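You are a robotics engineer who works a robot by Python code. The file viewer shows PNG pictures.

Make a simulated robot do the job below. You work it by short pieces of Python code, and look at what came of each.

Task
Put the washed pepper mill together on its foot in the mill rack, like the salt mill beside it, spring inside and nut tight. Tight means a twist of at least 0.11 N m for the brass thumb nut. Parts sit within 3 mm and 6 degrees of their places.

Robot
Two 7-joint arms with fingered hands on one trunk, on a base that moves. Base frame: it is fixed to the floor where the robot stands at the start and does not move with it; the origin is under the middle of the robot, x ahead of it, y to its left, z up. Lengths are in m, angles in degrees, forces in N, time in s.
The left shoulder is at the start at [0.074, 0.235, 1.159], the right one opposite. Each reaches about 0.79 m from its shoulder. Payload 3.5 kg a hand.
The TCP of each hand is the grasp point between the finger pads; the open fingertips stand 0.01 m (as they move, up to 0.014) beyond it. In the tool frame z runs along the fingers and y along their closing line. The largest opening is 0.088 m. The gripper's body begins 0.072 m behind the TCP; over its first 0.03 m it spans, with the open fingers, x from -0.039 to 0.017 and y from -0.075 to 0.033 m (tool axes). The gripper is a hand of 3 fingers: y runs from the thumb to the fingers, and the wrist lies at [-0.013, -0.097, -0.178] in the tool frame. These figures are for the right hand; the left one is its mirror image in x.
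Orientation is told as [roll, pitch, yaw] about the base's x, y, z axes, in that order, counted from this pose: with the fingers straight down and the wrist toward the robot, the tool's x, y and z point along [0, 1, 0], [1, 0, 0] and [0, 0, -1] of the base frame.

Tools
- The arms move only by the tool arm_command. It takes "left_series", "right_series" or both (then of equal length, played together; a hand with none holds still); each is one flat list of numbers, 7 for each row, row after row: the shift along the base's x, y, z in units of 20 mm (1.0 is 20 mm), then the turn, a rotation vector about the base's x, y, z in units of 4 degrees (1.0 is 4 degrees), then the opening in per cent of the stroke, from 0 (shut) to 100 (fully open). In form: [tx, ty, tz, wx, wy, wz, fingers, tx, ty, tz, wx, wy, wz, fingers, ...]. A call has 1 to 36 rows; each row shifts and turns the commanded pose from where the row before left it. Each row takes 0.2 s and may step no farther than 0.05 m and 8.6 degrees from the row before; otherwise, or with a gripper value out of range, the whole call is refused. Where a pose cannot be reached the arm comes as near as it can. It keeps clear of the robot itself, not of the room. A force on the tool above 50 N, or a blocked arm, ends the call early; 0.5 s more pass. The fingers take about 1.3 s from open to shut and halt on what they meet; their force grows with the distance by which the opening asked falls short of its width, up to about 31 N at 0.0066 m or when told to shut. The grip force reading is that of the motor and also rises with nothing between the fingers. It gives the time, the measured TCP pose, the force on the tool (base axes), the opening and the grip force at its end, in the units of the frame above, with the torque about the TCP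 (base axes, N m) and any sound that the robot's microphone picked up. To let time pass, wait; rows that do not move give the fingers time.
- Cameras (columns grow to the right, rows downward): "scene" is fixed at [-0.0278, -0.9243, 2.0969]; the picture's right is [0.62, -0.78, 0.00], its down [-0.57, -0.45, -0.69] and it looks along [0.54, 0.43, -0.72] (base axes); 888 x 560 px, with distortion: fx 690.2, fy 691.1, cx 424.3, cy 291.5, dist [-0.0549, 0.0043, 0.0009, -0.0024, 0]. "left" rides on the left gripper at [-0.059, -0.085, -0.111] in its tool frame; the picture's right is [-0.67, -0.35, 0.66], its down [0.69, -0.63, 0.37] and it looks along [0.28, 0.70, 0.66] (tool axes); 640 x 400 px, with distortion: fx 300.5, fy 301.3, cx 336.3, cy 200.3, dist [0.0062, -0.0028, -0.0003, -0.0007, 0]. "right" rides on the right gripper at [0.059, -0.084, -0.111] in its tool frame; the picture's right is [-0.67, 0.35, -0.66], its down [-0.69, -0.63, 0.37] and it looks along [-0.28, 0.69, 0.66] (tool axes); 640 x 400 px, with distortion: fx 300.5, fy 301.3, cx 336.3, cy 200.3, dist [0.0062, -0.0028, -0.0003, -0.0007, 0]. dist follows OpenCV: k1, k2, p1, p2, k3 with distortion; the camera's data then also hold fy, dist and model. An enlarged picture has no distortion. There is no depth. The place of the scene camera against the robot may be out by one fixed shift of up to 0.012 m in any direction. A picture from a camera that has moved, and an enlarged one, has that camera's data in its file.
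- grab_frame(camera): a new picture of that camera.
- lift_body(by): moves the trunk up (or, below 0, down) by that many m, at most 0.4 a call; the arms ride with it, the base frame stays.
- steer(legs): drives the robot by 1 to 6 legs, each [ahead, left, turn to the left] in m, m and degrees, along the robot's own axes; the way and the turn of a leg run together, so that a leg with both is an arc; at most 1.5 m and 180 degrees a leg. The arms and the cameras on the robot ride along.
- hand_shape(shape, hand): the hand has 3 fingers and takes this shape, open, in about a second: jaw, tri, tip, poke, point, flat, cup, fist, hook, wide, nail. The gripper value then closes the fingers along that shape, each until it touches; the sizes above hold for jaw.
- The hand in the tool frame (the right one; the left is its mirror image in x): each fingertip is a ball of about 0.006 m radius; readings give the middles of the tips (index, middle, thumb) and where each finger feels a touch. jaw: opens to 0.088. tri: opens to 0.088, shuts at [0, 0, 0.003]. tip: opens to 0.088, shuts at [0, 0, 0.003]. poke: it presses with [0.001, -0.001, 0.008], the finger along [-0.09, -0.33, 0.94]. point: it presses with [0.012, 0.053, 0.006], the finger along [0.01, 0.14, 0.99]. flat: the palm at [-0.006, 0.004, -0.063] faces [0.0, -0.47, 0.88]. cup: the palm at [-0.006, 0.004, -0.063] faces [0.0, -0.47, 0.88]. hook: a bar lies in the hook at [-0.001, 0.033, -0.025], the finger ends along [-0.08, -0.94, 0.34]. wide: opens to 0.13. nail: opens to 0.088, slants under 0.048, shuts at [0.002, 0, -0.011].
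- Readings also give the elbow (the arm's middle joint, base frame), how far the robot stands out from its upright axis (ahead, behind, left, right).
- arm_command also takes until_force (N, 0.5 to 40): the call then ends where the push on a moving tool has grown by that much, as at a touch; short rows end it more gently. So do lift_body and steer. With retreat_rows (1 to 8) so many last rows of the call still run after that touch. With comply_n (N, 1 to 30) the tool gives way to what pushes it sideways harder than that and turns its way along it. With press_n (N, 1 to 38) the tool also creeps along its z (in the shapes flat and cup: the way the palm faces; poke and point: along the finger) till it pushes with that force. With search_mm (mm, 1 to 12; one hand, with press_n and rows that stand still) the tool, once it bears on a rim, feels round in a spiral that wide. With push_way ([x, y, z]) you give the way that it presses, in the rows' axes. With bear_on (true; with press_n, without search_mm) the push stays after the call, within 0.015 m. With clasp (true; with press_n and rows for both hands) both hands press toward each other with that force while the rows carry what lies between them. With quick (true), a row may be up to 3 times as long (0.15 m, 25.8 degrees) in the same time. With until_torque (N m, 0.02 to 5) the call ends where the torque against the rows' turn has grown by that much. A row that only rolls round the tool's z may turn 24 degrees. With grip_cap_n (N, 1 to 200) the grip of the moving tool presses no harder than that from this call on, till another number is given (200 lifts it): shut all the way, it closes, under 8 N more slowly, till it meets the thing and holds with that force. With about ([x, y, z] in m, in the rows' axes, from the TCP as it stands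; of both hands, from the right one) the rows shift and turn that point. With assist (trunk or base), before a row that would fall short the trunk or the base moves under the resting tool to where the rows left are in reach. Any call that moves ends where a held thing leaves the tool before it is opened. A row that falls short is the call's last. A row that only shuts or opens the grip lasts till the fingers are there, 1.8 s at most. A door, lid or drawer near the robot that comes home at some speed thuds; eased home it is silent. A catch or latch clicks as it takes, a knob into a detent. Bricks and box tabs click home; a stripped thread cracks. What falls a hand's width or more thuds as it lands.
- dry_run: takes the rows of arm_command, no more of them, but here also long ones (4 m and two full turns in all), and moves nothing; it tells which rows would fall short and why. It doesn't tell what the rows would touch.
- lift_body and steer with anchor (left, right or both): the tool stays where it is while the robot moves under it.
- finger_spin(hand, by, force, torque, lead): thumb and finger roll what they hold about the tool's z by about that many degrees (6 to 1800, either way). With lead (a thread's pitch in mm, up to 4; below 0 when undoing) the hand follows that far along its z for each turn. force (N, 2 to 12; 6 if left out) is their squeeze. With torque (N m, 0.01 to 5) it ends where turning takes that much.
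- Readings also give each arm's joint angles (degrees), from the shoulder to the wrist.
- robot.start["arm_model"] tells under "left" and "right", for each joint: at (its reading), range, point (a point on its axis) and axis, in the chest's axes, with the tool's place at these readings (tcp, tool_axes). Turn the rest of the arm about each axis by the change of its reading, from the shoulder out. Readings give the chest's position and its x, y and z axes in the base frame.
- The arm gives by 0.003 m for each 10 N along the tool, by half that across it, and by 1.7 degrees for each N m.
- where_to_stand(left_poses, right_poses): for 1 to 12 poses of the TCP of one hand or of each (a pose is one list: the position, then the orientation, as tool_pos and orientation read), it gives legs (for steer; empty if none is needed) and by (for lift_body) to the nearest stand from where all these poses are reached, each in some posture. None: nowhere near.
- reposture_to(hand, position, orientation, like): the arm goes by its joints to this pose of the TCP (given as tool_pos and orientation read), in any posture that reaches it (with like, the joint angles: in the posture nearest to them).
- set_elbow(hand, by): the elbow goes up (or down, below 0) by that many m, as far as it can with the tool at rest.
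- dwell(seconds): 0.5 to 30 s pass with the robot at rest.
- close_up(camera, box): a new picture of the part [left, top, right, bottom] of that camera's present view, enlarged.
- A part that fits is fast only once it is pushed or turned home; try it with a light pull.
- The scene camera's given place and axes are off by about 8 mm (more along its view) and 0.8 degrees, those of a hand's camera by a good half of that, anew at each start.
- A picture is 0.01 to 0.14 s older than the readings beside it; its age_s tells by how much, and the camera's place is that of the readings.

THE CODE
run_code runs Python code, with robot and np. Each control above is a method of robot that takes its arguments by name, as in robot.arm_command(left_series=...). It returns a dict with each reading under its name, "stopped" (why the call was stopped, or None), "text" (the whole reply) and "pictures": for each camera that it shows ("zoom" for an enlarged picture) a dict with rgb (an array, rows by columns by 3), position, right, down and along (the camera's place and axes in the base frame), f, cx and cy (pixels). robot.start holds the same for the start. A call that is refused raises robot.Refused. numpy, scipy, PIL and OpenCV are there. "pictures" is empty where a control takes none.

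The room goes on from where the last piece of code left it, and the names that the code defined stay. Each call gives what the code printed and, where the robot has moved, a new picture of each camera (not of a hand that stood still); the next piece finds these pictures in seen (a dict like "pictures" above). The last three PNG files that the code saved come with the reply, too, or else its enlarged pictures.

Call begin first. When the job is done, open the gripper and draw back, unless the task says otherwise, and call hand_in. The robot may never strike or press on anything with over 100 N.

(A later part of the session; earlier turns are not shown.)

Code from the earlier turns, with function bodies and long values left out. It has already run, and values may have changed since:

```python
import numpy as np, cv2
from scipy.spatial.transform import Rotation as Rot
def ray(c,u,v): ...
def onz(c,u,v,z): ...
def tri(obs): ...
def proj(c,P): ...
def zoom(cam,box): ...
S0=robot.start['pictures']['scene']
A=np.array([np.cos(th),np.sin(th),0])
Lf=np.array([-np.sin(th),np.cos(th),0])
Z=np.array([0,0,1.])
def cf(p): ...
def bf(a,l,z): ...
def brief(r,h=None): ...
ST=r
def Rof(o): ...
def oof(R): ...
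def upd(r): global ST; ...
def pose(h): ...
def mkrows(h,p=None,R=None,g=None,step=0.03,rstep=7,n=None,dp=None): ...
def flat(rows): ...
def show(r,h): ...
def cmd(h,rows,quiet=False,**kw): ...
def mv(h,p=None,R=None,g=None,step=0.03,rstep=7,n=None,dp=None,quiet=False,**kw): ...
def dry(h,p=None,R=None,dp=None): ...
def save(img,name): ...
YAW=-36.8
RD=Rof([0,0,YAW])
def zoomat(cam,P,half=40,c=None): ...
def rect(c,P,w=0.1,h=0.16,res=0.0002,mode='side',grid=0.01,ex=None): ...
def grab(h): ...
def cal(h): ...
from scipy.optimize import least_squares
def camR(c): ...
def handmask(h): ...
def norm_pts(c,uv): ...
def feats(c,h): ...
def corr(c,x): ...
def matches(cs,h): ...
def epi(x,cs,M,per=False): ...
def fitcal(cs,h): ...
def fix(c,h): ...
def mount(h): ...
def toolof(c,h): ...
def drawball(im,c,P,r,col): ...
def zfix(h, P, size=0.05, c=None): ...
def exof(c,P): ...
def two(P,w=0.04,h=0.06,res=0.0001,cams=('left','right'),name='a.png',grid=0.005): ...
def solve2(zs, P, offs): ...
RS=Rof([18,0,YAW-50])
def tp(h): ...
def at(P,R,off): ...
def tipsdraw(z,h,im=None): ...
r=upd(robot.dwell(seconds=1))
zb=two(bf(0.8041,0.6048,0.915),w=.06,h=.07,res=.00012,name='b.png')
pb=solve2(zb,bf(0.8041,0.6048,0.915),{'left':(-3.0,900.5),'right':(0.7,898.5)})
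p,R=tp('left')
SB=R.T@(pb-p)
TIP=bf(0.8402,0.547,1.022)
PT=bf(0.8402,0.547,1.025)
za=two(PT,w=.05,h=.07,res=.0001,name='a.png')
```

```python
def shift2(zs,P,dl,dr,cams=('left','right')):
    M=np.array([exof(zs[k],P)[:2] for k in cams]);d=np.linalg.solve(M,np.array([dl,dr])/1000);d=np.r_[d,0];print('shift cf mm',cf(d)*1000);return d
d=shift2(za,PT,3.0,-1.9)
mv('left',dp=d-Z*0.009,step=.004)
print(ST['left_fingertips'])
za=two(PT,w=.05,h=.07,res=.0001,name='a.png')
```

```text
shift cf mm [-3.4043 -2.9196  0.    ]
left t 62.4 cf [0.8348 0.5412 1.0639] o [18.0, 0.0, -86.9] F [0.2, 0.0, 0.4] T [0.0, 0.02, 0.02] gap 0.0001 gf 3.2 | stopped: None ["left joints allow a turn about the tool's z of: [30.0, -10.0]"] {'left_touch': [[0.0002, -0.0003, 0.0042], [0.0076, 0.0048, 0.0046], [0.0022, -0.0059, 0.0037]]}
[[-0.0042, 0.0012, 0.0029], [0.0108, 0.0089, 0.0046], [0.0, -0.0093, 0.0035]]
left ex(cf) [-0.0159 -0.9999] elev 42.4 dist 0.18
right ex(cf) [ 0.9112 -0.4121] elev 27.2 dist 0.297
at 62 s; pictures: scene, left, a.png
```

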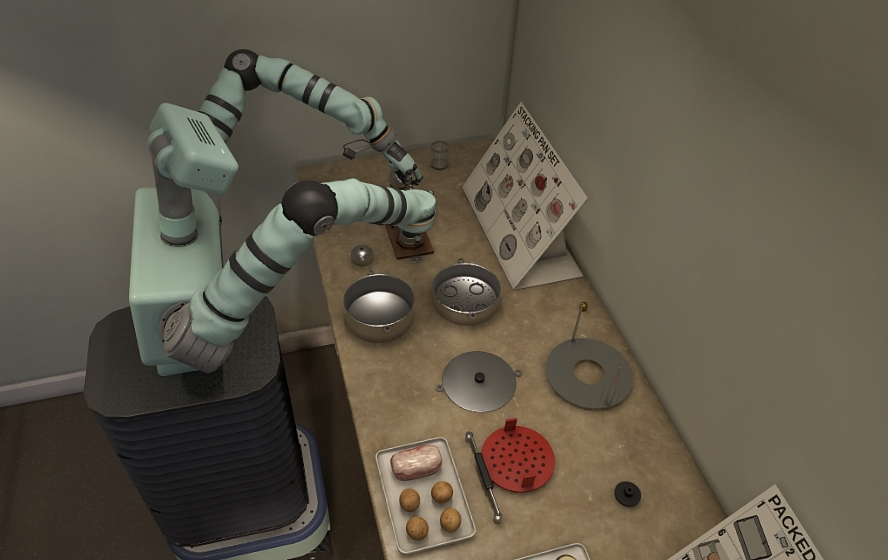

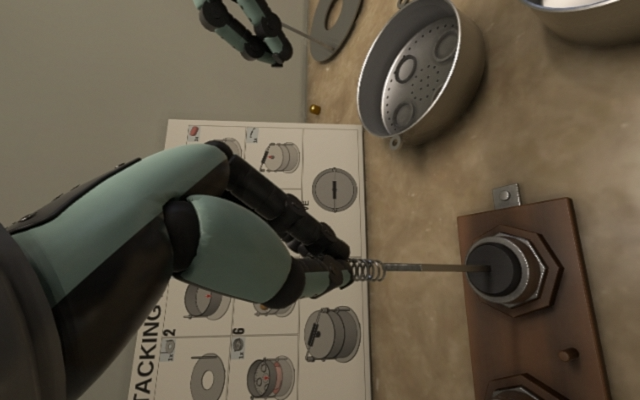

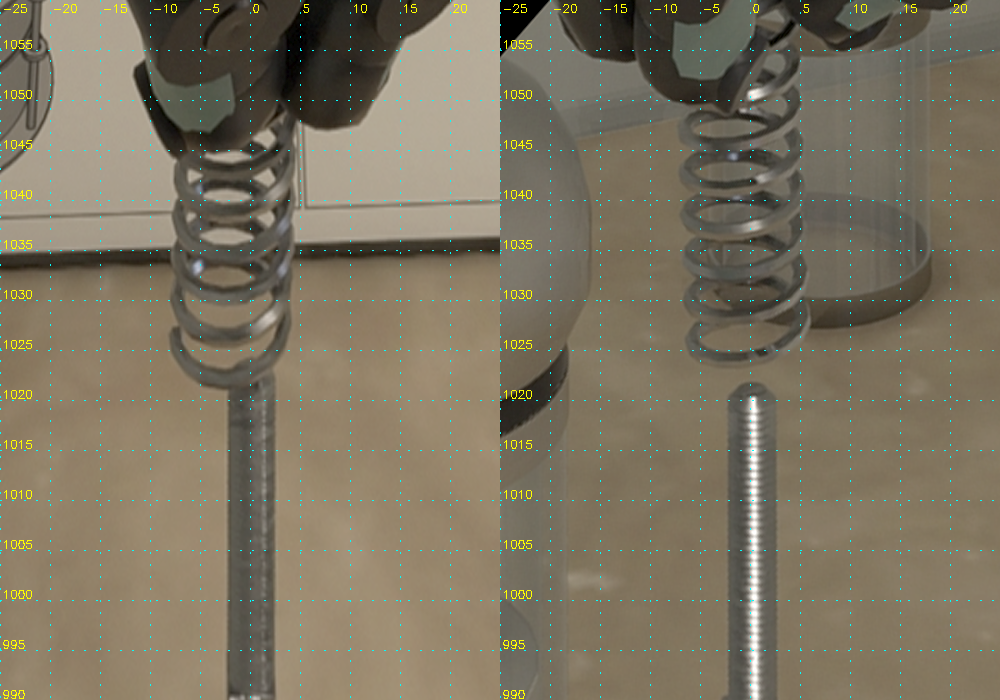

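```python
d=shift2(za,PT,2.0,0.3)
mv('left',dp=d,n=1)
mv('left',dp=-Z*0.016,step=.004,until_force=3)
print(ST['left_fingertips'])
za=two(PT,w=.05,h=.07,res=.0001,name='a.png')
```

```text
shift cf mm [-0.5712 -1.9912  0.    ]
left t 62.8 cf [0.8331 0.5387 1.0635] o [18.0, 0.0, -87.0] F [0.3, 0.4, -0.8] T [-0.03, 0.03, 0.0] gap 0.0001 gf 3.0 | stopped: None ["left joints allow a turn about the tool's z of: [30.0, -10.0]"] {'left_touch': [[0.0, -0.0012, 0.0048], [0.0077, 0.0051, 0.0043], [0.0017, -0.0052, 0.0032]]}
left t 64.5 cf [0.8336 0.5381 1.0481] o [18.0, 0.0, -86.9] F [-0.2, 0.8, -0.4] T [0.0, -0.01, -0.01] gap 0.0001 gf 2.8 | stopped: None ["left joints allow a turn about the tool's z of: [30.0, -10.0]"] {'left_touch': [[0.0002, -0.0005, 0.0036], [0.0084, 0.0053, 0.0044], [0.001, -0.0052, 0.003]]}
[[-0.004, 0.0008, 0.003], [0.0108, 0.0089, 0.0046], [0.0, -0.0093, 0.0035]]
left ex(cf) [ 0.0024 -1.    ] elev 38.2 dist 0.172
right ex(cf) [ 0.9112 -0.4121] elev 27.2 dist 0.297
at 64 s; pictures: scene, left, a.png
```

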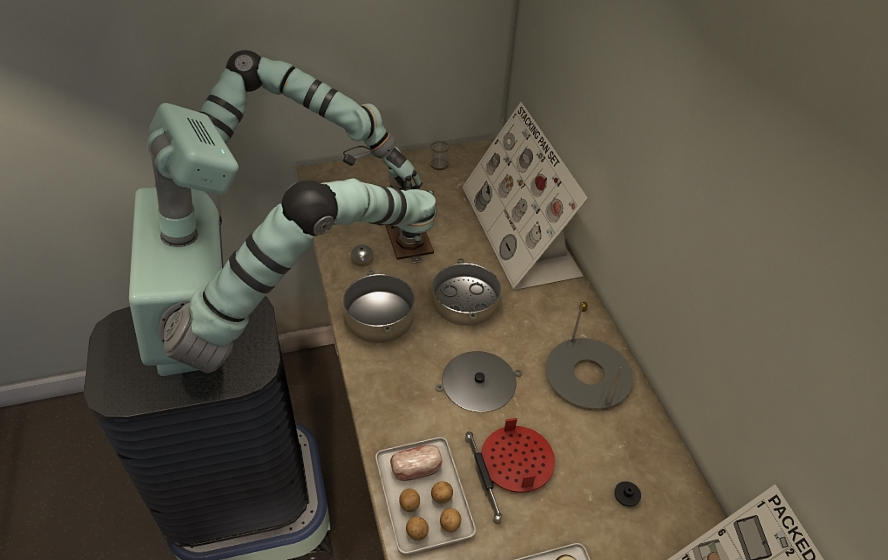

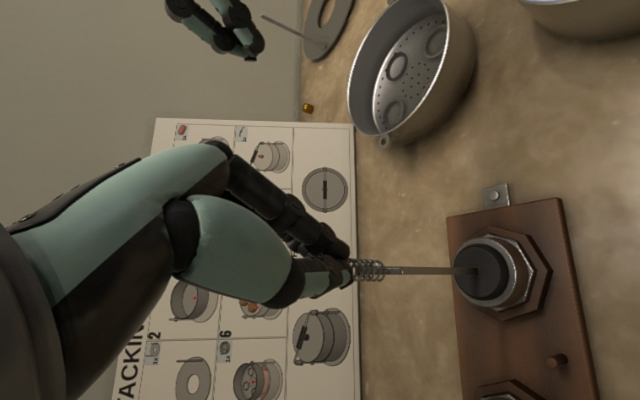

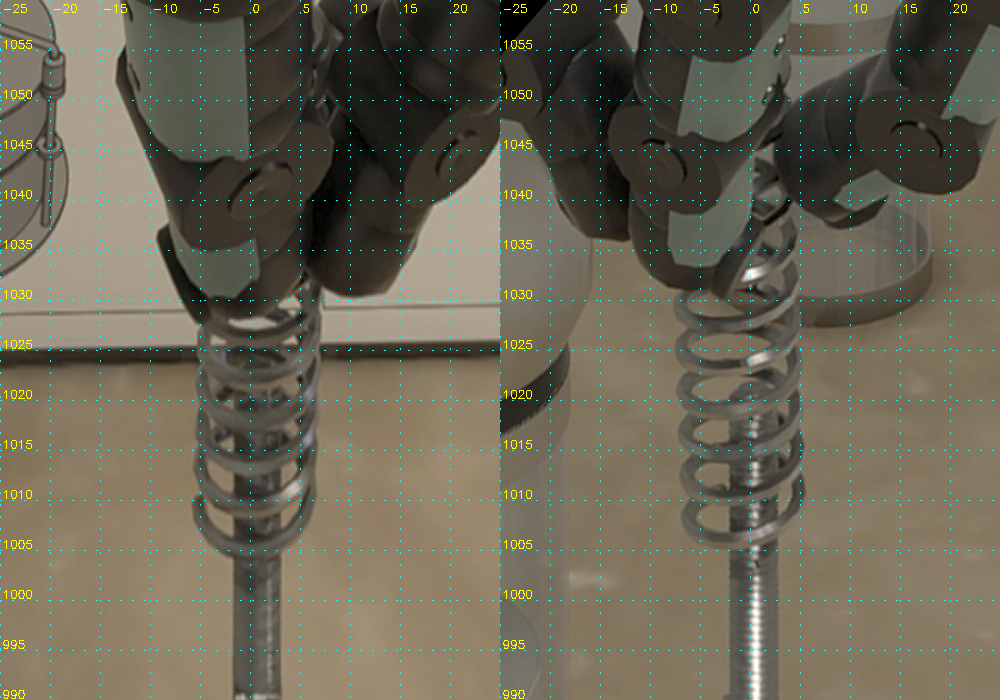

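```python
mv('left',dp=-Z*0.03+A*0.0015,step=.004,until_force=3)
za=two(bf(0.8402,0.547,0.995),w=.05,h=.07,res=.0001,name='b.png')
mv('left',dp=-Z*0.035,step=.004,until_force=3)
print(ST['left_fingertips'])
za=two(bf(0.8402,0.547,0.98),w=.09,h=.15,res=.0002,name='a.png',grid=.01)
```

```text
left t 66.5 cf [0.8351 0.5394 1.0172] o [18.0, 0.0, -86.9] F [0.0, -0.1, -0.4] T [-0.02, 0.0, -0.02] gap 0.0001 gf 2.8 | stopped: None ["left joints allow a turn about the tool's z of: [30.0, 0.0]"] {'left_touch': [[-0.0009, -0.0013, 0.0053], [0.0076, 0.0061, 0.004], [0.0018, -0.0052, 0.0029]]}
left ex(cf) [-0.0054 -1.    ] elev 38.3 dist 0.168
right ex(cf) [ 0.9112 -0.4119] elev 32.1 dist 0.312
left t 68.8 cf [0.8355 0.5395 0.983 ] o [18.0, 0.0, -86.9] F [0.8, -0.1, 0.0] T [-0.01, 0.0, 0.02] gap 0.0001 gf 2.7 | stopped: None ["left joints allow a turn about the tool's z of: [20.0, 0.0]"] {'left_touch': [[-0.0001, -0.0019, 0.0034], [0.0078, 0.0056, 0.0035], [0.0024, -0.0049, 0.0021]]}
[[-0.004, 0.0008, 0.003], [0.0102, 0.0091, 0.0049], [0.0, -0.0093, 0.0035]]
left ex(cf) [-0.0108 -0.9999] elev 32.8 dist 0.157
right ex(cf) [ 0.911  -0.4125] elev 34.4 dist 0.32
at 69 s; pictures: scene, left, b.png, a.png
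```

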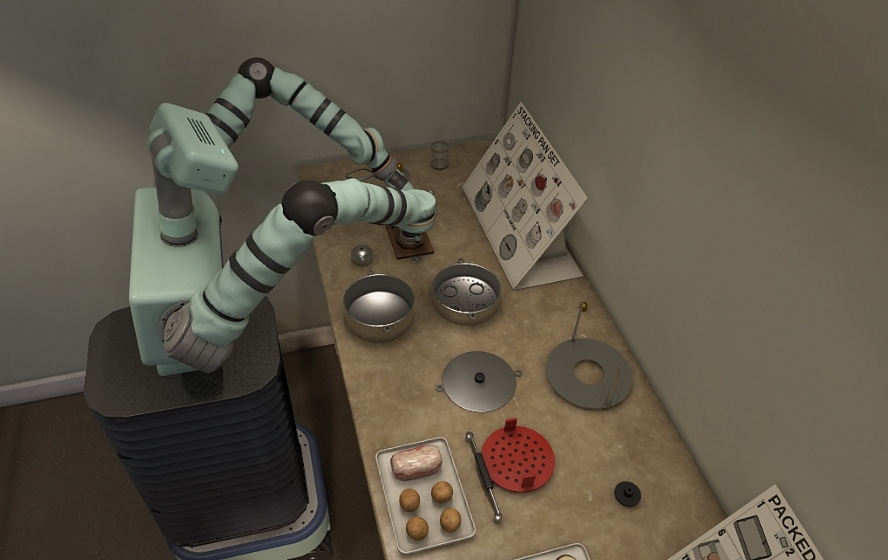

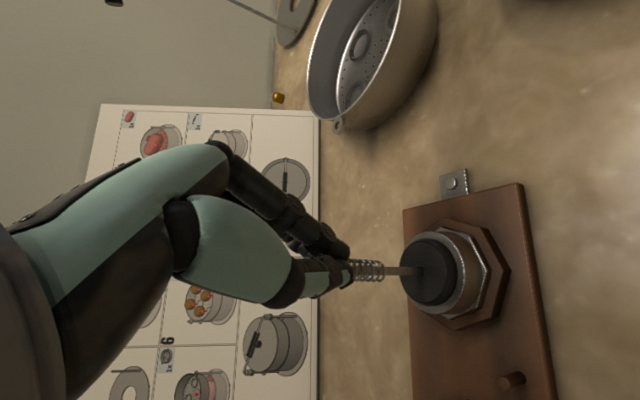

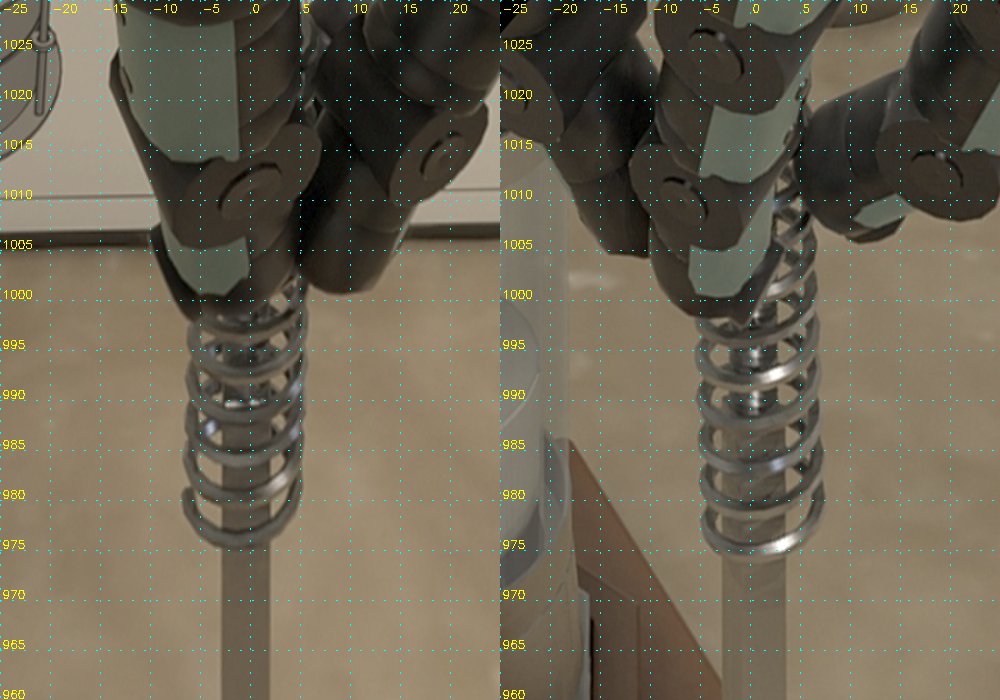

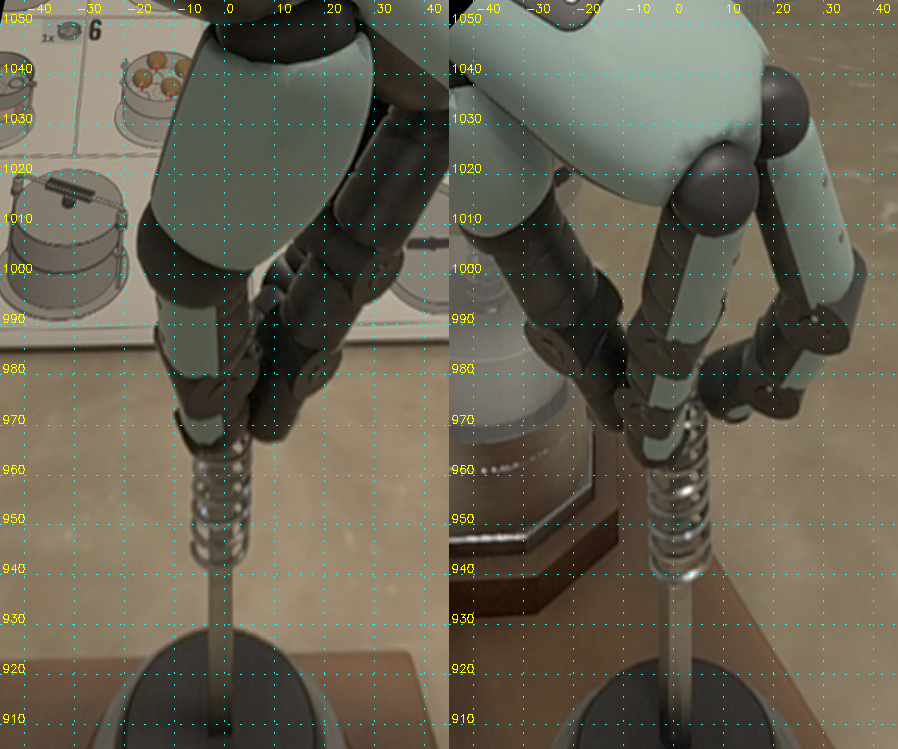

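```python
mv('left',dp=-Z*0.016,step=.003,until_force=2.5)
cmd('left',[[0,0,0,0,0,0,40]]*2)
mv('left',dp=Z*0.09,step=.012,until_force=4)
za=two(bf(0.8402,0.547,0.96),w=.09,h=.15,res=.0002,name='a.png',grid=.01)
```

```text
left t 70.4 cf [0.836  0.5396 0.9673] o [18.0, 0.0, -86.9] F [0.7, -0.1, 0.2] T [0.01, -0.02, 0.02] gap 0.0001 gf 2.7 | stopped: None ["left joints allow a turn about the tool's z of: [0.0, 0.0]"] {'left_touch': [[0.0001, -0.0011, 0.0038], [0.0077, 0.0067, 0.0038], [0.0026, -0.0055, 0.003]]}
left t 72.1 cf [0.8361 0.5393 0.9676] o [18.0, 0.0, -87.0] F [-0.2, -0.5, -0.5] T [0.02, 0.01, -0.02] gap 0.0324 gf 0.1 | stopped: None ["left joints allow a turn about the tool's z of: [0.0, 0.0]"] {'left_mean force': [0.31, 0.07, 0.03]}
left t 76.1 cf [0.8351 0.5399 1.0555] o [18.0, 0.0, -87.0] F [-0.9, -0.6, 1.0] T [-0.02, 0.03, -0.02] gap 0.0324 gf 0.1 | stopped: None ["left joints allow a turn about the tool's z of: [30.0, -10.0]"] {}
left ex(cf) [-0.0106 -0.9999] elev 53.6 dist 0.223
right ex(cf) [ 0.9111 -0.4122] elev 37.2 dist 0.332
at 76 s; pictures: scene, left, a.png
```

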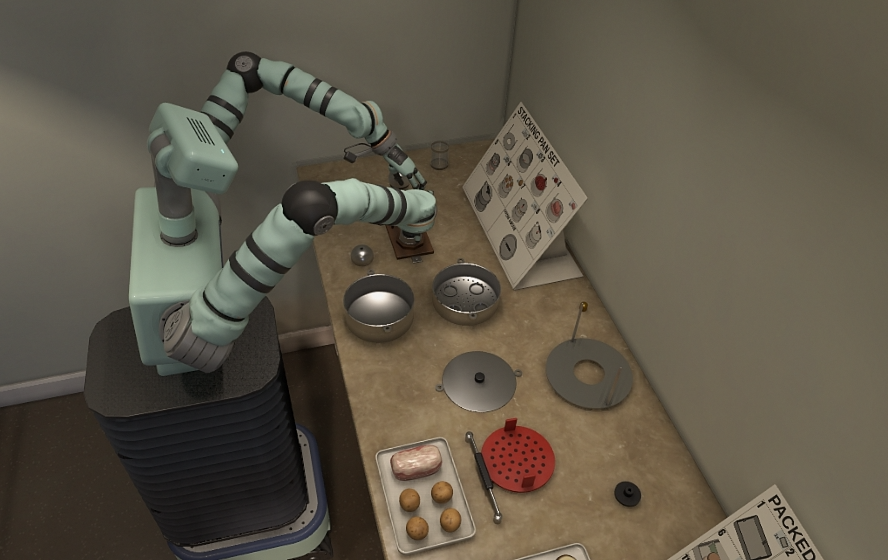

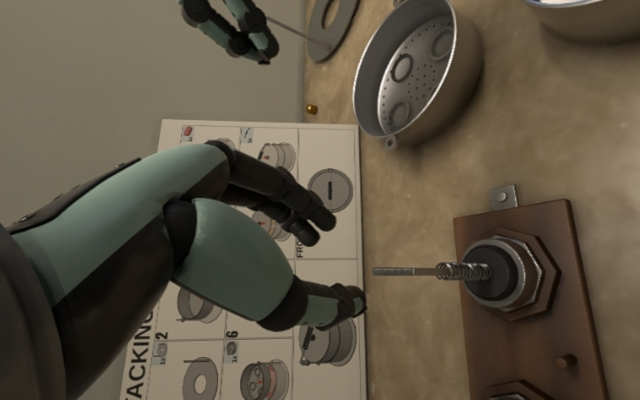

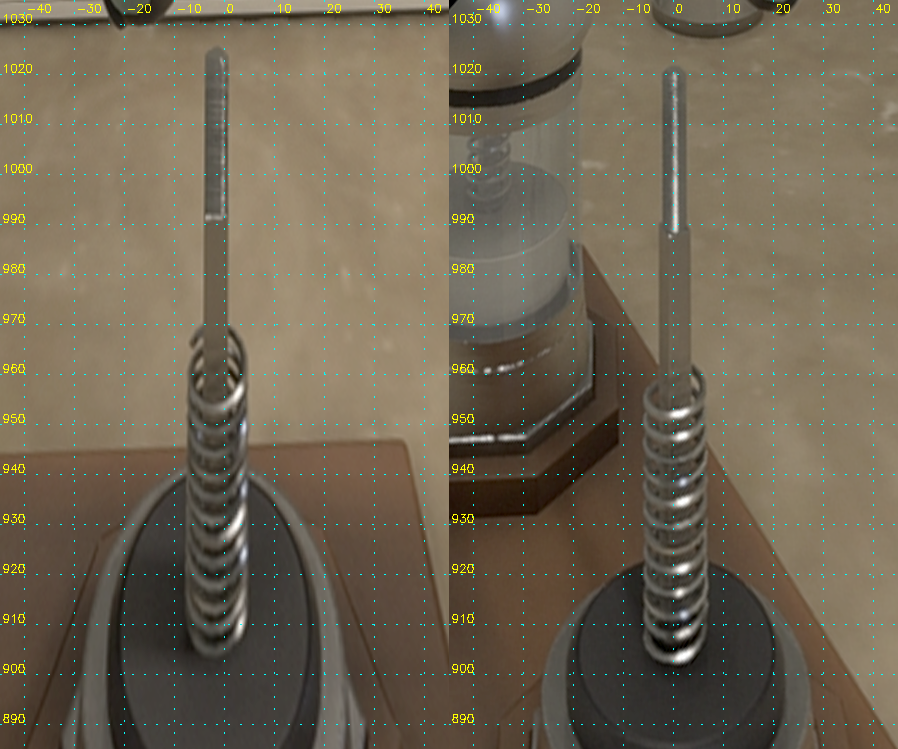

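```python
mv('left',bf(0.82,0.56,1.13),RS,step=.02)
for yaw in(0,20):
    Rg=Rof([0,0,YAW+yaw])
    rows=mkrows('left',bf(0.995,0.855,1.13),Rg,g=100)
    print(yaw,robot.dry_run(left_series=flat(rows+[[0,0,-1.5,0,0,0,100]]*7))['text'])
print(ST['left_joint angles'])
```

```text
left t 77.3 cf [0.8203 0.5591 1.132 ] o [18.1, -0.1, -87.0] F [0.0, -0.9, 0.0] T [-0.02, 0.0, -0.03] gap 0.0325 gf 0.1 | stopped: None ["left joints allow a turn about the tool's z of: [40.0, -80.0]"] {}
0 left hand would fall short: row 7, 8, 9, 10, 11, 12, 16, 17, 18, 19 (row 7: joint 1, 2 at its end (1 is at the shoulder); short by 0.014 m and 2.0 degrees; the last pose is in reach with the trunk moved by -0.2 m; with assist the robot looks for a place from which the rows are in reach)
left fingertips at the last pose, as now bent (base frame): [[1.324, 0.071, 0.915], [1.333, 0.081, 0.916], [1.289, 0.104, 0.916]]
20 left hand would fall short: row 8, 9, 10, 11, 12, 16, 17, 18, 19 (row 8: joint 1, 2 at its end (1 is at the shoulder); short by 0.029 m and 6.0 degrees; the last pose is in reach with the trunk moved by -0.1 m; with assist the robot looks for a place from which the rows are in reach)
left fingertips at the last pose, as now bent (base frame): [[1.329, 0.077, 0.915], [1.334, 0.09, 0.916], [1.285, 0.097, 0.916]]
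[-40.8, 136.1, 58.3, 95.5, 133.5, -51.6, -9.4]
at 77 s; pictures: scene, left
```

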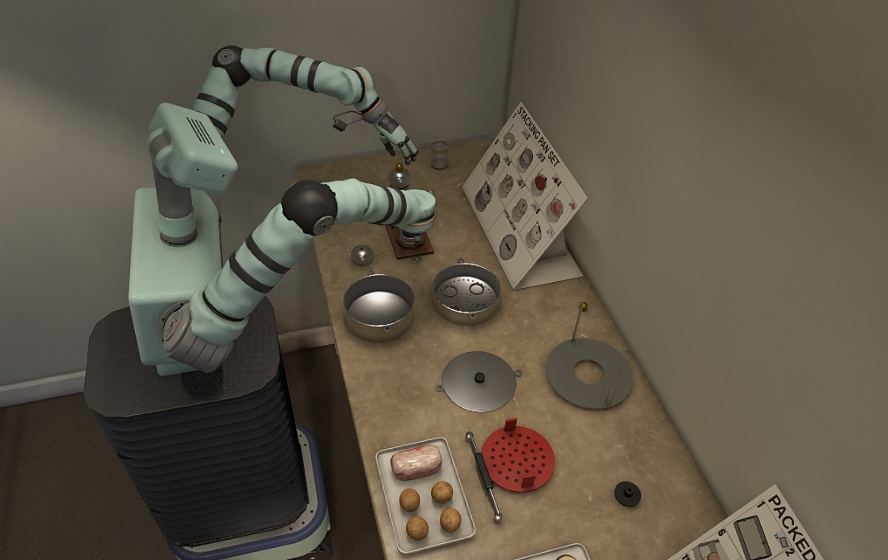

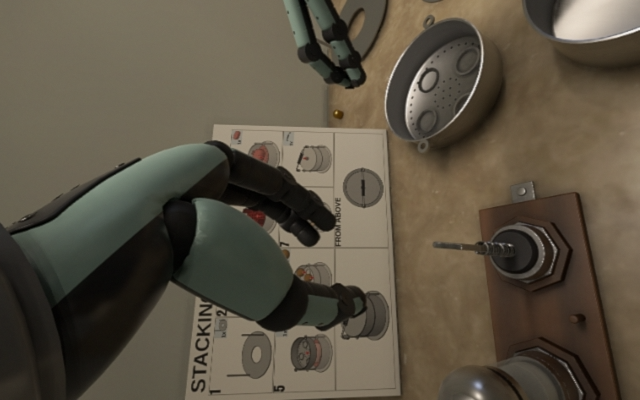

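```python
mv('left',bf(0.80,0.58,1.14),Rof([0,0,YAW-10]),g=100,rstep=6)
print(cf(ST['chest position']),ST['chest axes'])
r=upd(robot.lift_body(by=-0.1,anchor='both'))
print(r['text'])
print(cf(ST['chest position']))
```

```text
left t 79.2 cf [0.7997 0.5794 1.1394] o [0.0, 0.3, -46.7] F [0.8, -0.3, 0.7] T [-0.01, 0.04, -0.03] gap 0.0869 gf 0.1 | stopped: None ["left joints allow a turn about the tool's z of: [50.0, -60.0]"] {}
[0.2966 0.2888 1.1485] [[0.7952, -0.5893, -0.1428], [0.5952, 0.8036, -0.0013], [0.1155, -0.084, 0.9897]]
time_s: 81.4
left_tool_pos: [0.9883, -0.0139, 1.1401]
left_orientation: [0.1, 0.3, -46.8]
left_ft_force: [0.1, -0.7, 0.5]
left_wrist_torque: [0.02, 0.01, 0.01]
left_finger_gap: 0.0869
left_grasp_force: 0.0
left_shape: jaw
left_fingertips: [[-0.0049, 0.0461, 0.0033], [0.009, 0.0498, 0.0036], [-0.0003, -0.0496, 0.0009]]
left_joint angles: [-6.7, 132.1, 51.9, 92.4, 141.4, -84.9, 48.5]
left_elbow: [0.8167, 0.3132, 1.2287]
right_tool_pos: [0.8927, -0.1919, 1.0818]
right_orientation: [0.3, -15.2, 27.8]
right_ft_force: [0.5, -0.2, -0.7]
right_wrist_torque: [0.05, -0.01, 0.02]
right_finger_gap: 0.0875
right_grasp_force: 0.1
right_shape: jaw
right_fingertips: [[0.0048, 0.0492, 0.0019], [-0.0091, 0.0498, 0.004], [0.0002, -0.0498, 0.0013]]
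right_joint angles: [169.3, 29.6, -146.7, 88.6, -126.5, -34.8, -62.3]
right_elbow: [0.5019, -0.2471, 1.3196]
trunk travel left (down, up): [-0.125, 0.33]
robot x, y, heading: [0.3965, 0.0632, -36.6]
stands out: [0.589, 0.245, 0.528, 0.287]
chest position: [0.4464, 0.0275, 1.0389]
chest axes: [[0.77, -0.5708, -0.2851], [0.5952, 0.8036, -0.0013], [0.2298, -0.1687, 0.9585]]
[0.341  0.2894 1.0389]
at 81 s; pictures: scene, left
```

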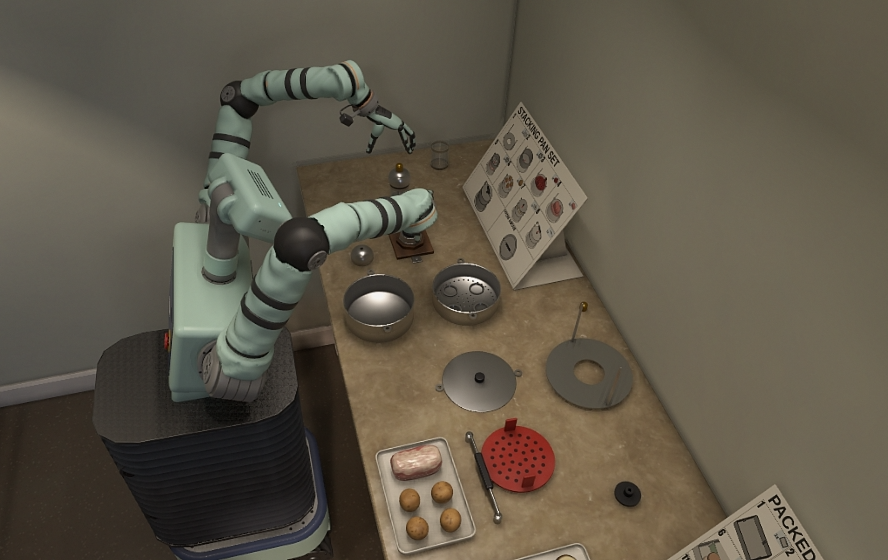

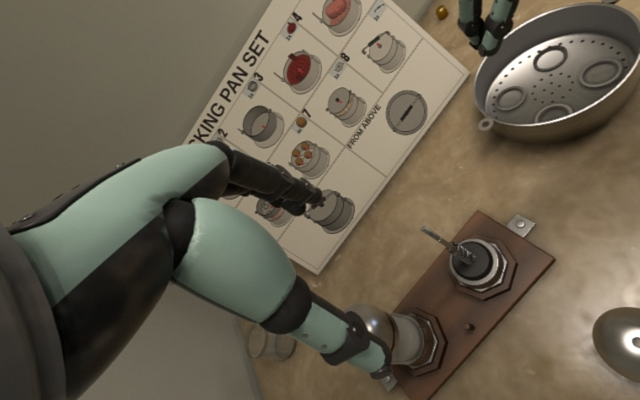

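```python
for z in(0.7,0.75,0.8,0.85):
    print(z,[cf(onz(S0,u,v,z))[:2] for u,v in[(292,345),(297,390),(97,375),(97,410),(150,331),(160,437)]])
print('base',[cf(onz(S0,u,v,.25))[:2] for u,v in[(322,480),(329,520),(260,552)]])
AM=robot.start['arm_model']
def fk(h,q):
    m=AM[h];R=np.eye(3);t=np.zeros(3);pts=[]
    for i in range(7):
        p=np.array(m['point'][i]);ax=np.array(m['axis'][i]);ax=ax/np.linalg.norm(ax)
        pts.append(R@p+t)
        Ri=Rot.from_rotvec(ax*np.radians(q[i]-m['at'][i])).as_matrix()
        t=R@(p-Ri@p)+t;R=R@Ri
    return R@np.array(m['tcp'])+t,R@np.array(m['tool_axes']).T,np.array(pts)
def chest(): return np.array(ST['chest position']),np.array(ST['chest axes']).T
def fkw(h,q,ch=None):
    cp,cR=ch or chest();p,R,pts=fk(h,q);return cp+cR@p,cR@R,cp+pts@cR.T
for h in('left','right'):
    p,R,pts=fkw(h,ST[h+'_joint angles']);print(h,p-pose(h)[0],Rot.from_matrix(R@pose(h)[1].T).as_rotvec(degrees=True),cf(pts[1]),cf(pts[3]),cf(pts[5]))
def ik(h,P,R,q0,ch=None,w=0.0005):
    rg=np.array(AM[h]['range']);q0=np.clip(q0,rg[:,0]+2.1,rg[:,1]-2.1)
    def f(q):
        p,Rr,_=fkw(h,q,ch)
        return np.r_[(p-P)*10,Rot.from_matrix(Rr@R.T).as_rotvec(),w*np.radians(q-q0)]
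    s=least_squares(f,q0,bounds=(rg[:,0]+2,rg[:,1]-2),x_scale=30,max_nfev=60)
    return s.x,np.linalg.norm(s.fun[:6])
def iks(h,P,R,ch=None,n=25,seed=0):
    rg=np.array(AM[h]['range']);rs=np.random.RandomState(seed);out=[]
    for i in range(n):
        q,e=ik(h,P,R,rs.uniform(rg[:,0]*.8,rg[:,1]*.8),ch)
        if e<.01: out.append((np.min(np.minimum(q-rg[:,0],rg[:,1]-q)),q))
    out.sort(key=lambda x:-x[0])
    for m,q in out[:8]: print(round(m),np.round(q),'elbow',cf(fkw(h,q,ch)[2][3]))
    return out
ch=chest();ch2=(ch[0]+A*0.03+Lf*0.02,ch[1])
o=iks('left',bf(1.0,0.861,0.917),Rof([0,0,YAW+20]),ch2)
```

```text
0.7 [array([0.4847, 0.4313]), array([0.4788, 0.2856]), array([-0.0074,  0.4574]), array([-0.0008,  0.3471]), array([0.1225, 0.5744]), array([0.1493, 0.2315])]
0.75 [array([0.4864, 0.3888]), array([0.4807, 0.2483]), array([0.0119, 0.4139]), array([0.0183, 0.3076]), array([0.1372, 0.5267]), array([0.1629, 0.1962])]
0.8 [array([0.488 , 0.3463]), array([0.4826, 0.211 ]), array([0.0312, 0.3705]), array([0.0373, 0.2681]), array([0.1518, 0.4791]), array([0.1766, 0.1608])]
0.85 [array([0.4897, 0.3038]), array([0.4845, 0.1737]), array([0.0505, 0.327 ]), array([0.0564, 0.2285]), array([0.1664, 0.4315]), array([0.1903, 0.1254])]
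base [array([0.491 , 0.2808]), array([0.4908, 0.1523]), array([0.2925, 0.107 ])]
left [-0.0037  0.0007  0.0035] [-0.221  -0.0539  0.0363] [0.3727 0.5297 1.0298] [0.4659 0.7394 1.2268] [0.7035 0.6084 1.3216]
right [-0.0037 -0.0002  0.0026] [-0.0727 -0.0656 -0.0237] [0.3912 0.0607 1.0648] [0.5485 0.0998 1.3203] [0.7788 0.2464 1.2306]
45 [100.  31.  88.  47. 102.  85. 119.] elbow [0.7211 0.6254 1.0415]
45 [ 98.  31.  83.  47. -22. -88.  -9.] elbow [0.7198 0.629  1.0321]
44 [ 90.  34.  65.  46.  -1. -95.   1.] elbow [0.7112 0.6474 1.0047]
44 [ 89.  34.  62.  46.   2. -96.   3.] elbow [0.7092 0.6513 1.0009]
44 [ 88.  35.  60.  46.   4. -97.   4.] elbow [0.708  0.6537 0.9988]
44 [  78.   45.   28.   46.   39. -100.   21.] elbow [0.6792 0.7033 0.9804]
44 [ 76.  65. -22.  46.  79. -85.  33.] elbow [0.6393 0.7605 1.0184]
44 [ 76.  65. -21.  46.  79. -85.  33.] elbow [0.6396 0.7601 1.0176]
at 81 s; pictures: none, as the robot has not moved
```

```python
r=upd(robot.steer(legs=[[0.035,0.01,0]],anchor='both'));print(r['stopped'],cf([*ST['robot x, y, heading'][:2],0]),ST['robot x, y, heading'])
r=upd(robot.set_elbow(hand='left',by=-0.12));show(r,'left');print(ST['left_joint angles'],cf(ST['left_elbow']),ST['stands out'])
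for yaw in(0,20):
    Rg=Rof([0,0,YAW+yaw])
    rows=mkrows('left',bf(0.95,0.82,1.10),Rg,g=100)
    print(yaw,robot.dry_run(left_series=flat(rows+[list(bf(.05,.04,-.185)/7/.02)+[0,0,0,100]]*7))['text'])
```

```text
None [0.3181 0.2979 0.    ] [0.4332, 0.048, -36.4]
left t 85.0 cf [0.8004 0.5804 1.1392] o [-0.1, 0.3, -46.8] F [0.2, 0.8, -0.2] T [-0.01, -0.01, 0.01] gap 0.0869 gf 0.1 | stopped: None ['left hand out of reach, approached as far as the arm can: row 1'] {}
[-63.9, 127.9, 127.1, 100.3, 133.6, -114.0, 72.2] [0.5407 0.7739 1.1532] [0.554, 0.261, 0.547, 0.295]
0 left hand would fall short: row 10, 15, 16, 17 (row 10: joint 2 at its end (1 is at the shoulder); short by 0.005 m and 0.0 degrees; another posture of the arm reaches the last pose; with assist the robot looks for a place from which the rows are in reach)
left fingertips at the last pose, as now bent (base frame): [[1.348, 0.057, 0.912], [1.36, 0.066, 0.911], [1.274, 0.119, 0.914]]
20 left hand would fall short: row 16, 17 (row 16: joint 1, 2 at its end (1 is at the shoulder); short by 0.019 m and 0.0 degrees; another posture of the arm reaches the last pose; with assist the robot looks for a place from which the rows are in reach)
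left fingertips at the last pose, as now bent (base frame): [[1.357, 0.071, 0.912], [1.365, 0.083, 0.911], [1.266, 0.103, 0.914]]
at 85 s; pictures: scene
```

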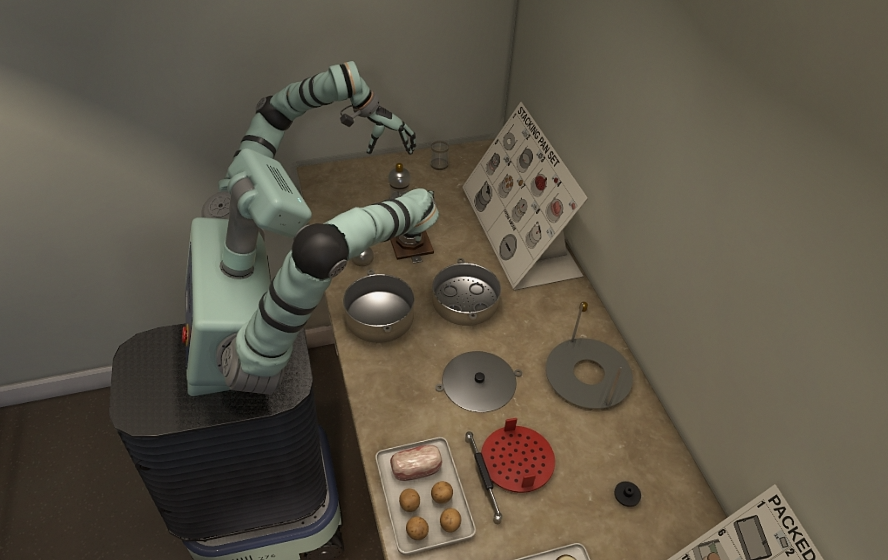

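```python
def jpath(h,q1,q0=None,n=12):
    q0=np.array(ST[h+'_joint angles']) if q0 is None else q0
    for s in np.linspace(0,1,n):
        p,R,pts=fkw(h,q0+(q1-q0)*s);print(round(s,2),'tcp',cf(p),'zt',R[:,2].round(2),'elbow',cf(pts[3]),'wrist',cf(pts[5]))
P=bf(0.80,0.62,1.16)
o=iks('left',P,RD,n=40)
q,e=ik('left',P,RD,np.array([100,73,-45,100,112,-112,93.]));print(q,e)
jpath('left',q)
```

```text
24 [ 104.   90.  -34.  103.  140. -131.   88.] elbow [0.5625 0.7895 1.1424]
23 [ -28.  124.   87.   95.  136. -108.   71.] elbow [0.5058 0.7773 1.1873]
22 [  -8.  125.   63.   95.  139. -101.   66.] elbow [0.4904 0.7719 1.204 ]
20 [142.  -3.  81. 105.  39. 139.  57.] elbow [0.6599 0.3871 1.195 ]
17 [ 10. 130.  39.  96. 142. -93.  60.] elbow [0.4712 0.7601 1.2259]
16 [ 154.   -4.   97.  105.  -58. -117.  -30.] elbow [0.6185 0.3763 1.2393]
15 [137.  -2.  76. 105.  34. 149.  49.] elbow [0.6745 0.3957 1.178 ]
14 [ 137.   -2.   75.  105.  -22. -150.   -8.] elbow [0.6748 0.3959 1.1776]
[ 109.6472   92.3931  -41.6368  103.7142  139.1314 -126.3997   84.8167] 1.806406580306865e-07
0.0 tcp [0.7963 0.5794 1.1422] zt [-0.  0. -1.] elbow [0.5406 0.7776 1.1552] wrist [0.7039 0.6085 1.3205]
0.09 tcp [0.7868 0.6018 1.1582] zt [ 0.07  0.04 -1.  ] elbow [0.5195 0.7802 1.1721] wrist [0.6858 0.6109 1.334 ]
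0.18 tcp [0.7761 0.6298 1.171 ] zt [ 0.11  0.05 -0.99] elbow [0.4973 0.7858 1.1792] wrist [0.6689 0.6238 1.3432]
0.27 tcp [0.7654 0.659  1.1784] zt [ 0.13  0.05 -0.99] elbow [0.4778 0.7936 1.1773] wrist [0.6544 0.644  1.3476]
0.36 tcp [0.7568 0.6853 1.1792] zt [ 0.12  0.02 -0.99] elbow [0.4641 0.8023 1.168 ] wrist [0.6441 0.6676 1.347 ]
0.45 tcp [0.7526 0.7048 1.1738] zt [ 0.1  -0.02 -0.99] elbow [0.4584 0.8107 1.1541] wrist [0.6397 0.6901 1.3417]
0.55 tcp [0.7544 0.7146 1.1646] zt [ 0.06 -0.06 -1.  ] elbow [0.4616 0.8172 1.1391] wrist [0.6424 0.7073 1.3336]
0.64 tcp [0.7619 0.7131 1.1548] zt [ 0.03 -0.09 -1.  ] elbow [0.4734 0.8206 1.1264] wrist [0.652  0.7153 1.3253]
0.73 tcp [0.7733 0.7002 1.1478] zt [-0.01 -0.1  -1.  ] elbow [0.4918 0.8199 1.1195] wrist [0.6667 0.7116 1.3201]
0.82 tcp [0.7854 0.678  1.1459] zt [-0.03 -0.09 -1.  ] elbow [0.5136 0.8146 1.1208] wrist [0.6829 0.6955 1.3202]
0.91 tcp [0.7951 0.6498 1.1501] zt [-0.03 -0.05 -1.  ] elbow [0.5351 0.8048 1.1316] wrist [0.6963 0.6682 1.3264]
1.0 tcp [0.8  0.62 1.16] zt [ 0. -0. -1.] elbow [0.5521 0.7909 1.1516] wrist [0.7032 0.6327 1.3379]
at 85 s; pictures: none, as the robot has not moved
```

```python
def repo(h,P,R,q):
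    r=upd(robot.reposture_to(hand=h,position=[float(x) for x in P],orientation=[float(x) for x in oof(R)],like=[float(x) for x in q]));show(r,h);print(ST[h+'_joint angles'],cf(ST[h+'_elbow']));return r
repo('left',P,RD,q)
for yaw in(0,20):
    Rg=Rof([0,0,YAW+yaw])
    rows=mkrows('left',bf(0.95,0.82,1.10),Rg,g=100)
    print(yaw,robot.dry_run(left_series=flat(rows+[list(bf(.05,.04,-.185)/7/.02)+[0,0,0,100]]*7))['text'])
```

```text
left t 89.5 cf [0.7996 0.6199 1.1598] o [-0.3, 0.3, -36.8] F [-1.1, -0.6, 0.1] T [-0.02, -0.01, 0.04] gap 0.0869 gf 0.0 | stopped: None [] {}
[109.5, 92.5, -41.2, 103.8, 139.9, -126.9, 85.2] [0.5495 0.7888 1.1546]
0 every row is in reach
left fingertips at the last pose, as now bent (base frame): [[1.35, 0.058, 0.913], [1.361, 0.067, 0.912], [1.276, 0.119, 0.915]]
20 every row is in reach
left fingertips at the last pose, as now bent (base frame): [[1.359, 0.071, 0.913], [1.366, 0.084, 0.912], [1.268, 0.104, 0.914]]
at 90 s; pictures: scene, left
```

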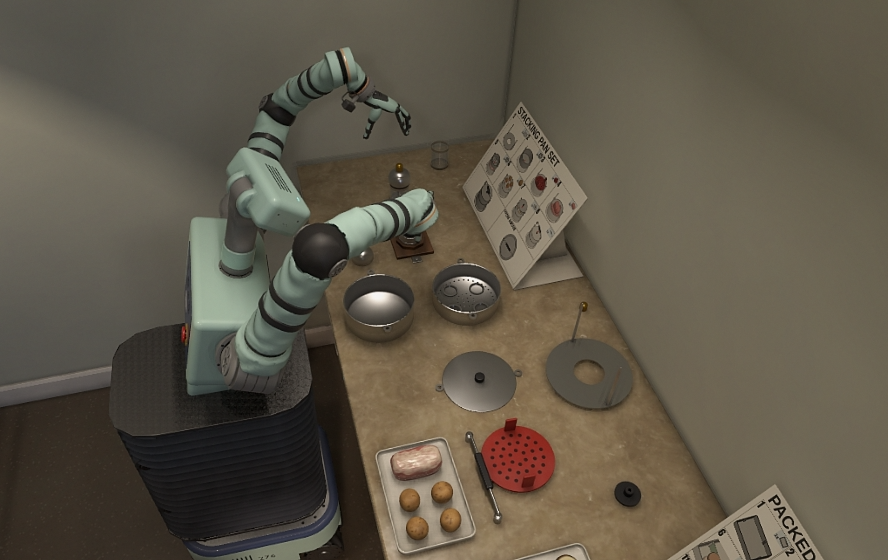

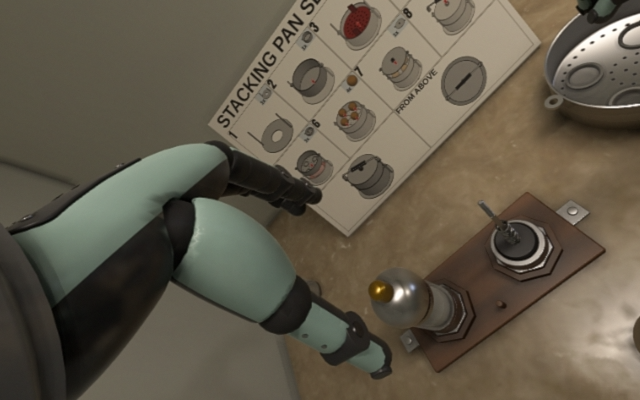

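```python
RG=Rof([0,0,YAW+10])
mv('left',bf(0.90,0.82,1.11),RG)
print(ST['left_joint angles'],cf(ST['left_elbow']),ST['stands out'])
mv('left',bf(0.92,0.85,1.0),RG,step=.02)
GL=bf(1.0,0.861,0.895)
zg1=zfix('left',GL,.13)
mv('left',bf(0.995,0.86,1.0),RG,step=.02)
print(ST['left_joint angles'],cf(ST['left_elbow']),ST['stands out'])
zg2=zfix('left',GL,.13);zg3=zfix('right',GL,.13)
for z in(zg1,zg2,zg3):print(cf(exof(z,GL)),cf(z['position']))
save(np.hstack([rect(z,GL,.08,.14,.0002) for z in(zg1,zg2,zg3)]),'a.png')
```

```text
left t 91.7 cf [0.898  0.8211 1.1097] o [0.4, -0.1, -26.8] F [0.7, 0.4, 0.1] T [-0.01, 0.01, 0.03] gap 0.0869 gf 0.0 | stopped: None ["left joints allow a turn about the tool's z of: [50.0, -110.0]"] {}
[93.2, 89.3, -36.0, 67.1, 115.3, -110.4, 45.2] [0.5676 0.7926 1.1173] [0.647, 0.261, 0.572, 0.295]
left t 93.5 cf [0.9211 0.8498 0.9996] o [-0.2, -0.1, -26.9] F [0.5, -0.3, 0.0] T [0.0, 0.01, -0.01] gap 0.0869 gf 0.1 | stopped: None ["left joints allow a turn about the tool's z of: [50.0, -110.0]"] {}
left t 94.8 cf [0.9972 0.8614 1.0015] o [0.2, -0.1, -26.5] F [-0.7, -0.3, 0.2] T [0.01, -0.01, -0.01] gap 0.0869 gf 0.0 | stopped: None ["left joints allow a turn about the tool's z of: [10.0, -60.0]"] {}
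[93.1, 70.3, -38.0, 34.5, 97.1, -88.7, 18.4] [0.6451 0.7425 1.0885] [0.744, 0.261, 0.605, 0.295]
[ 0.4946 -0.8691  0.    ] [0.8455 0.7731 1.1056]
[ 0.707  -0.7072  0.    ] [0.9207 0.7818 1.1084]
[ 0.9006 -0.4347  0.    ] [0.7328 0.3075 1.1616]
at 95 s; pictures: scene, left, a.png
```

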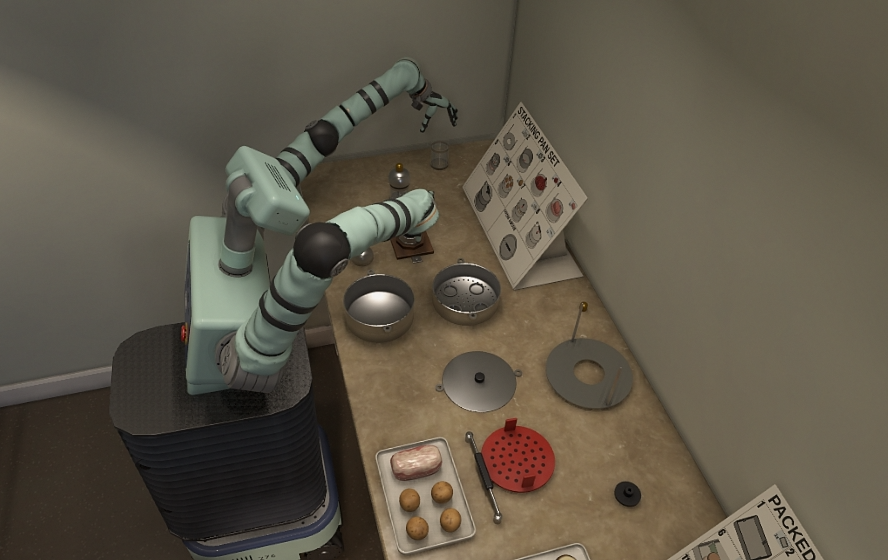

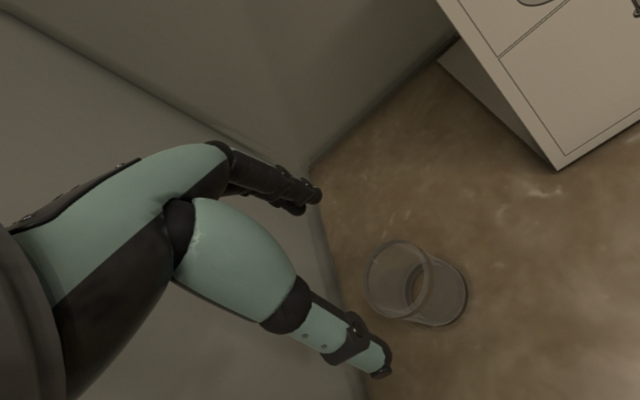

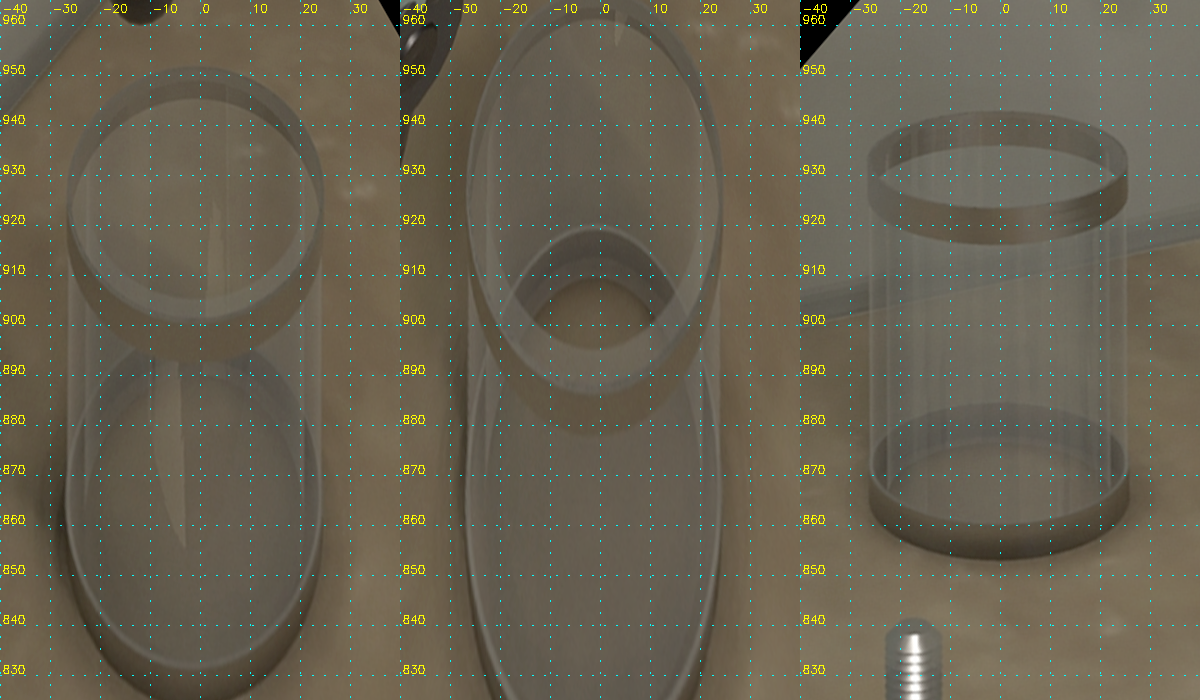

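```python
def top(c,P,w=.08,res=.0002,grid=.01,circ=()):
    im=rect(c,P,w,w,res,mode='top',grid=grid)
    n=im.shape[0]
    for r_ in circ: cv2.circle(im,(n//2*8,n//2*8),int(r_/res*8),(255,0,0),1,cv2.LINE_AA,3)
    return im
save(np.vstack([np.hstack([top(z,bf(1.0,0.862,zz),circ=[.0255]) for z in(zg1,zg2,zg3)]) for zz in(0.925,0.929)]),'a.png')
```

```text
at 95 s; pictures: a.png
```

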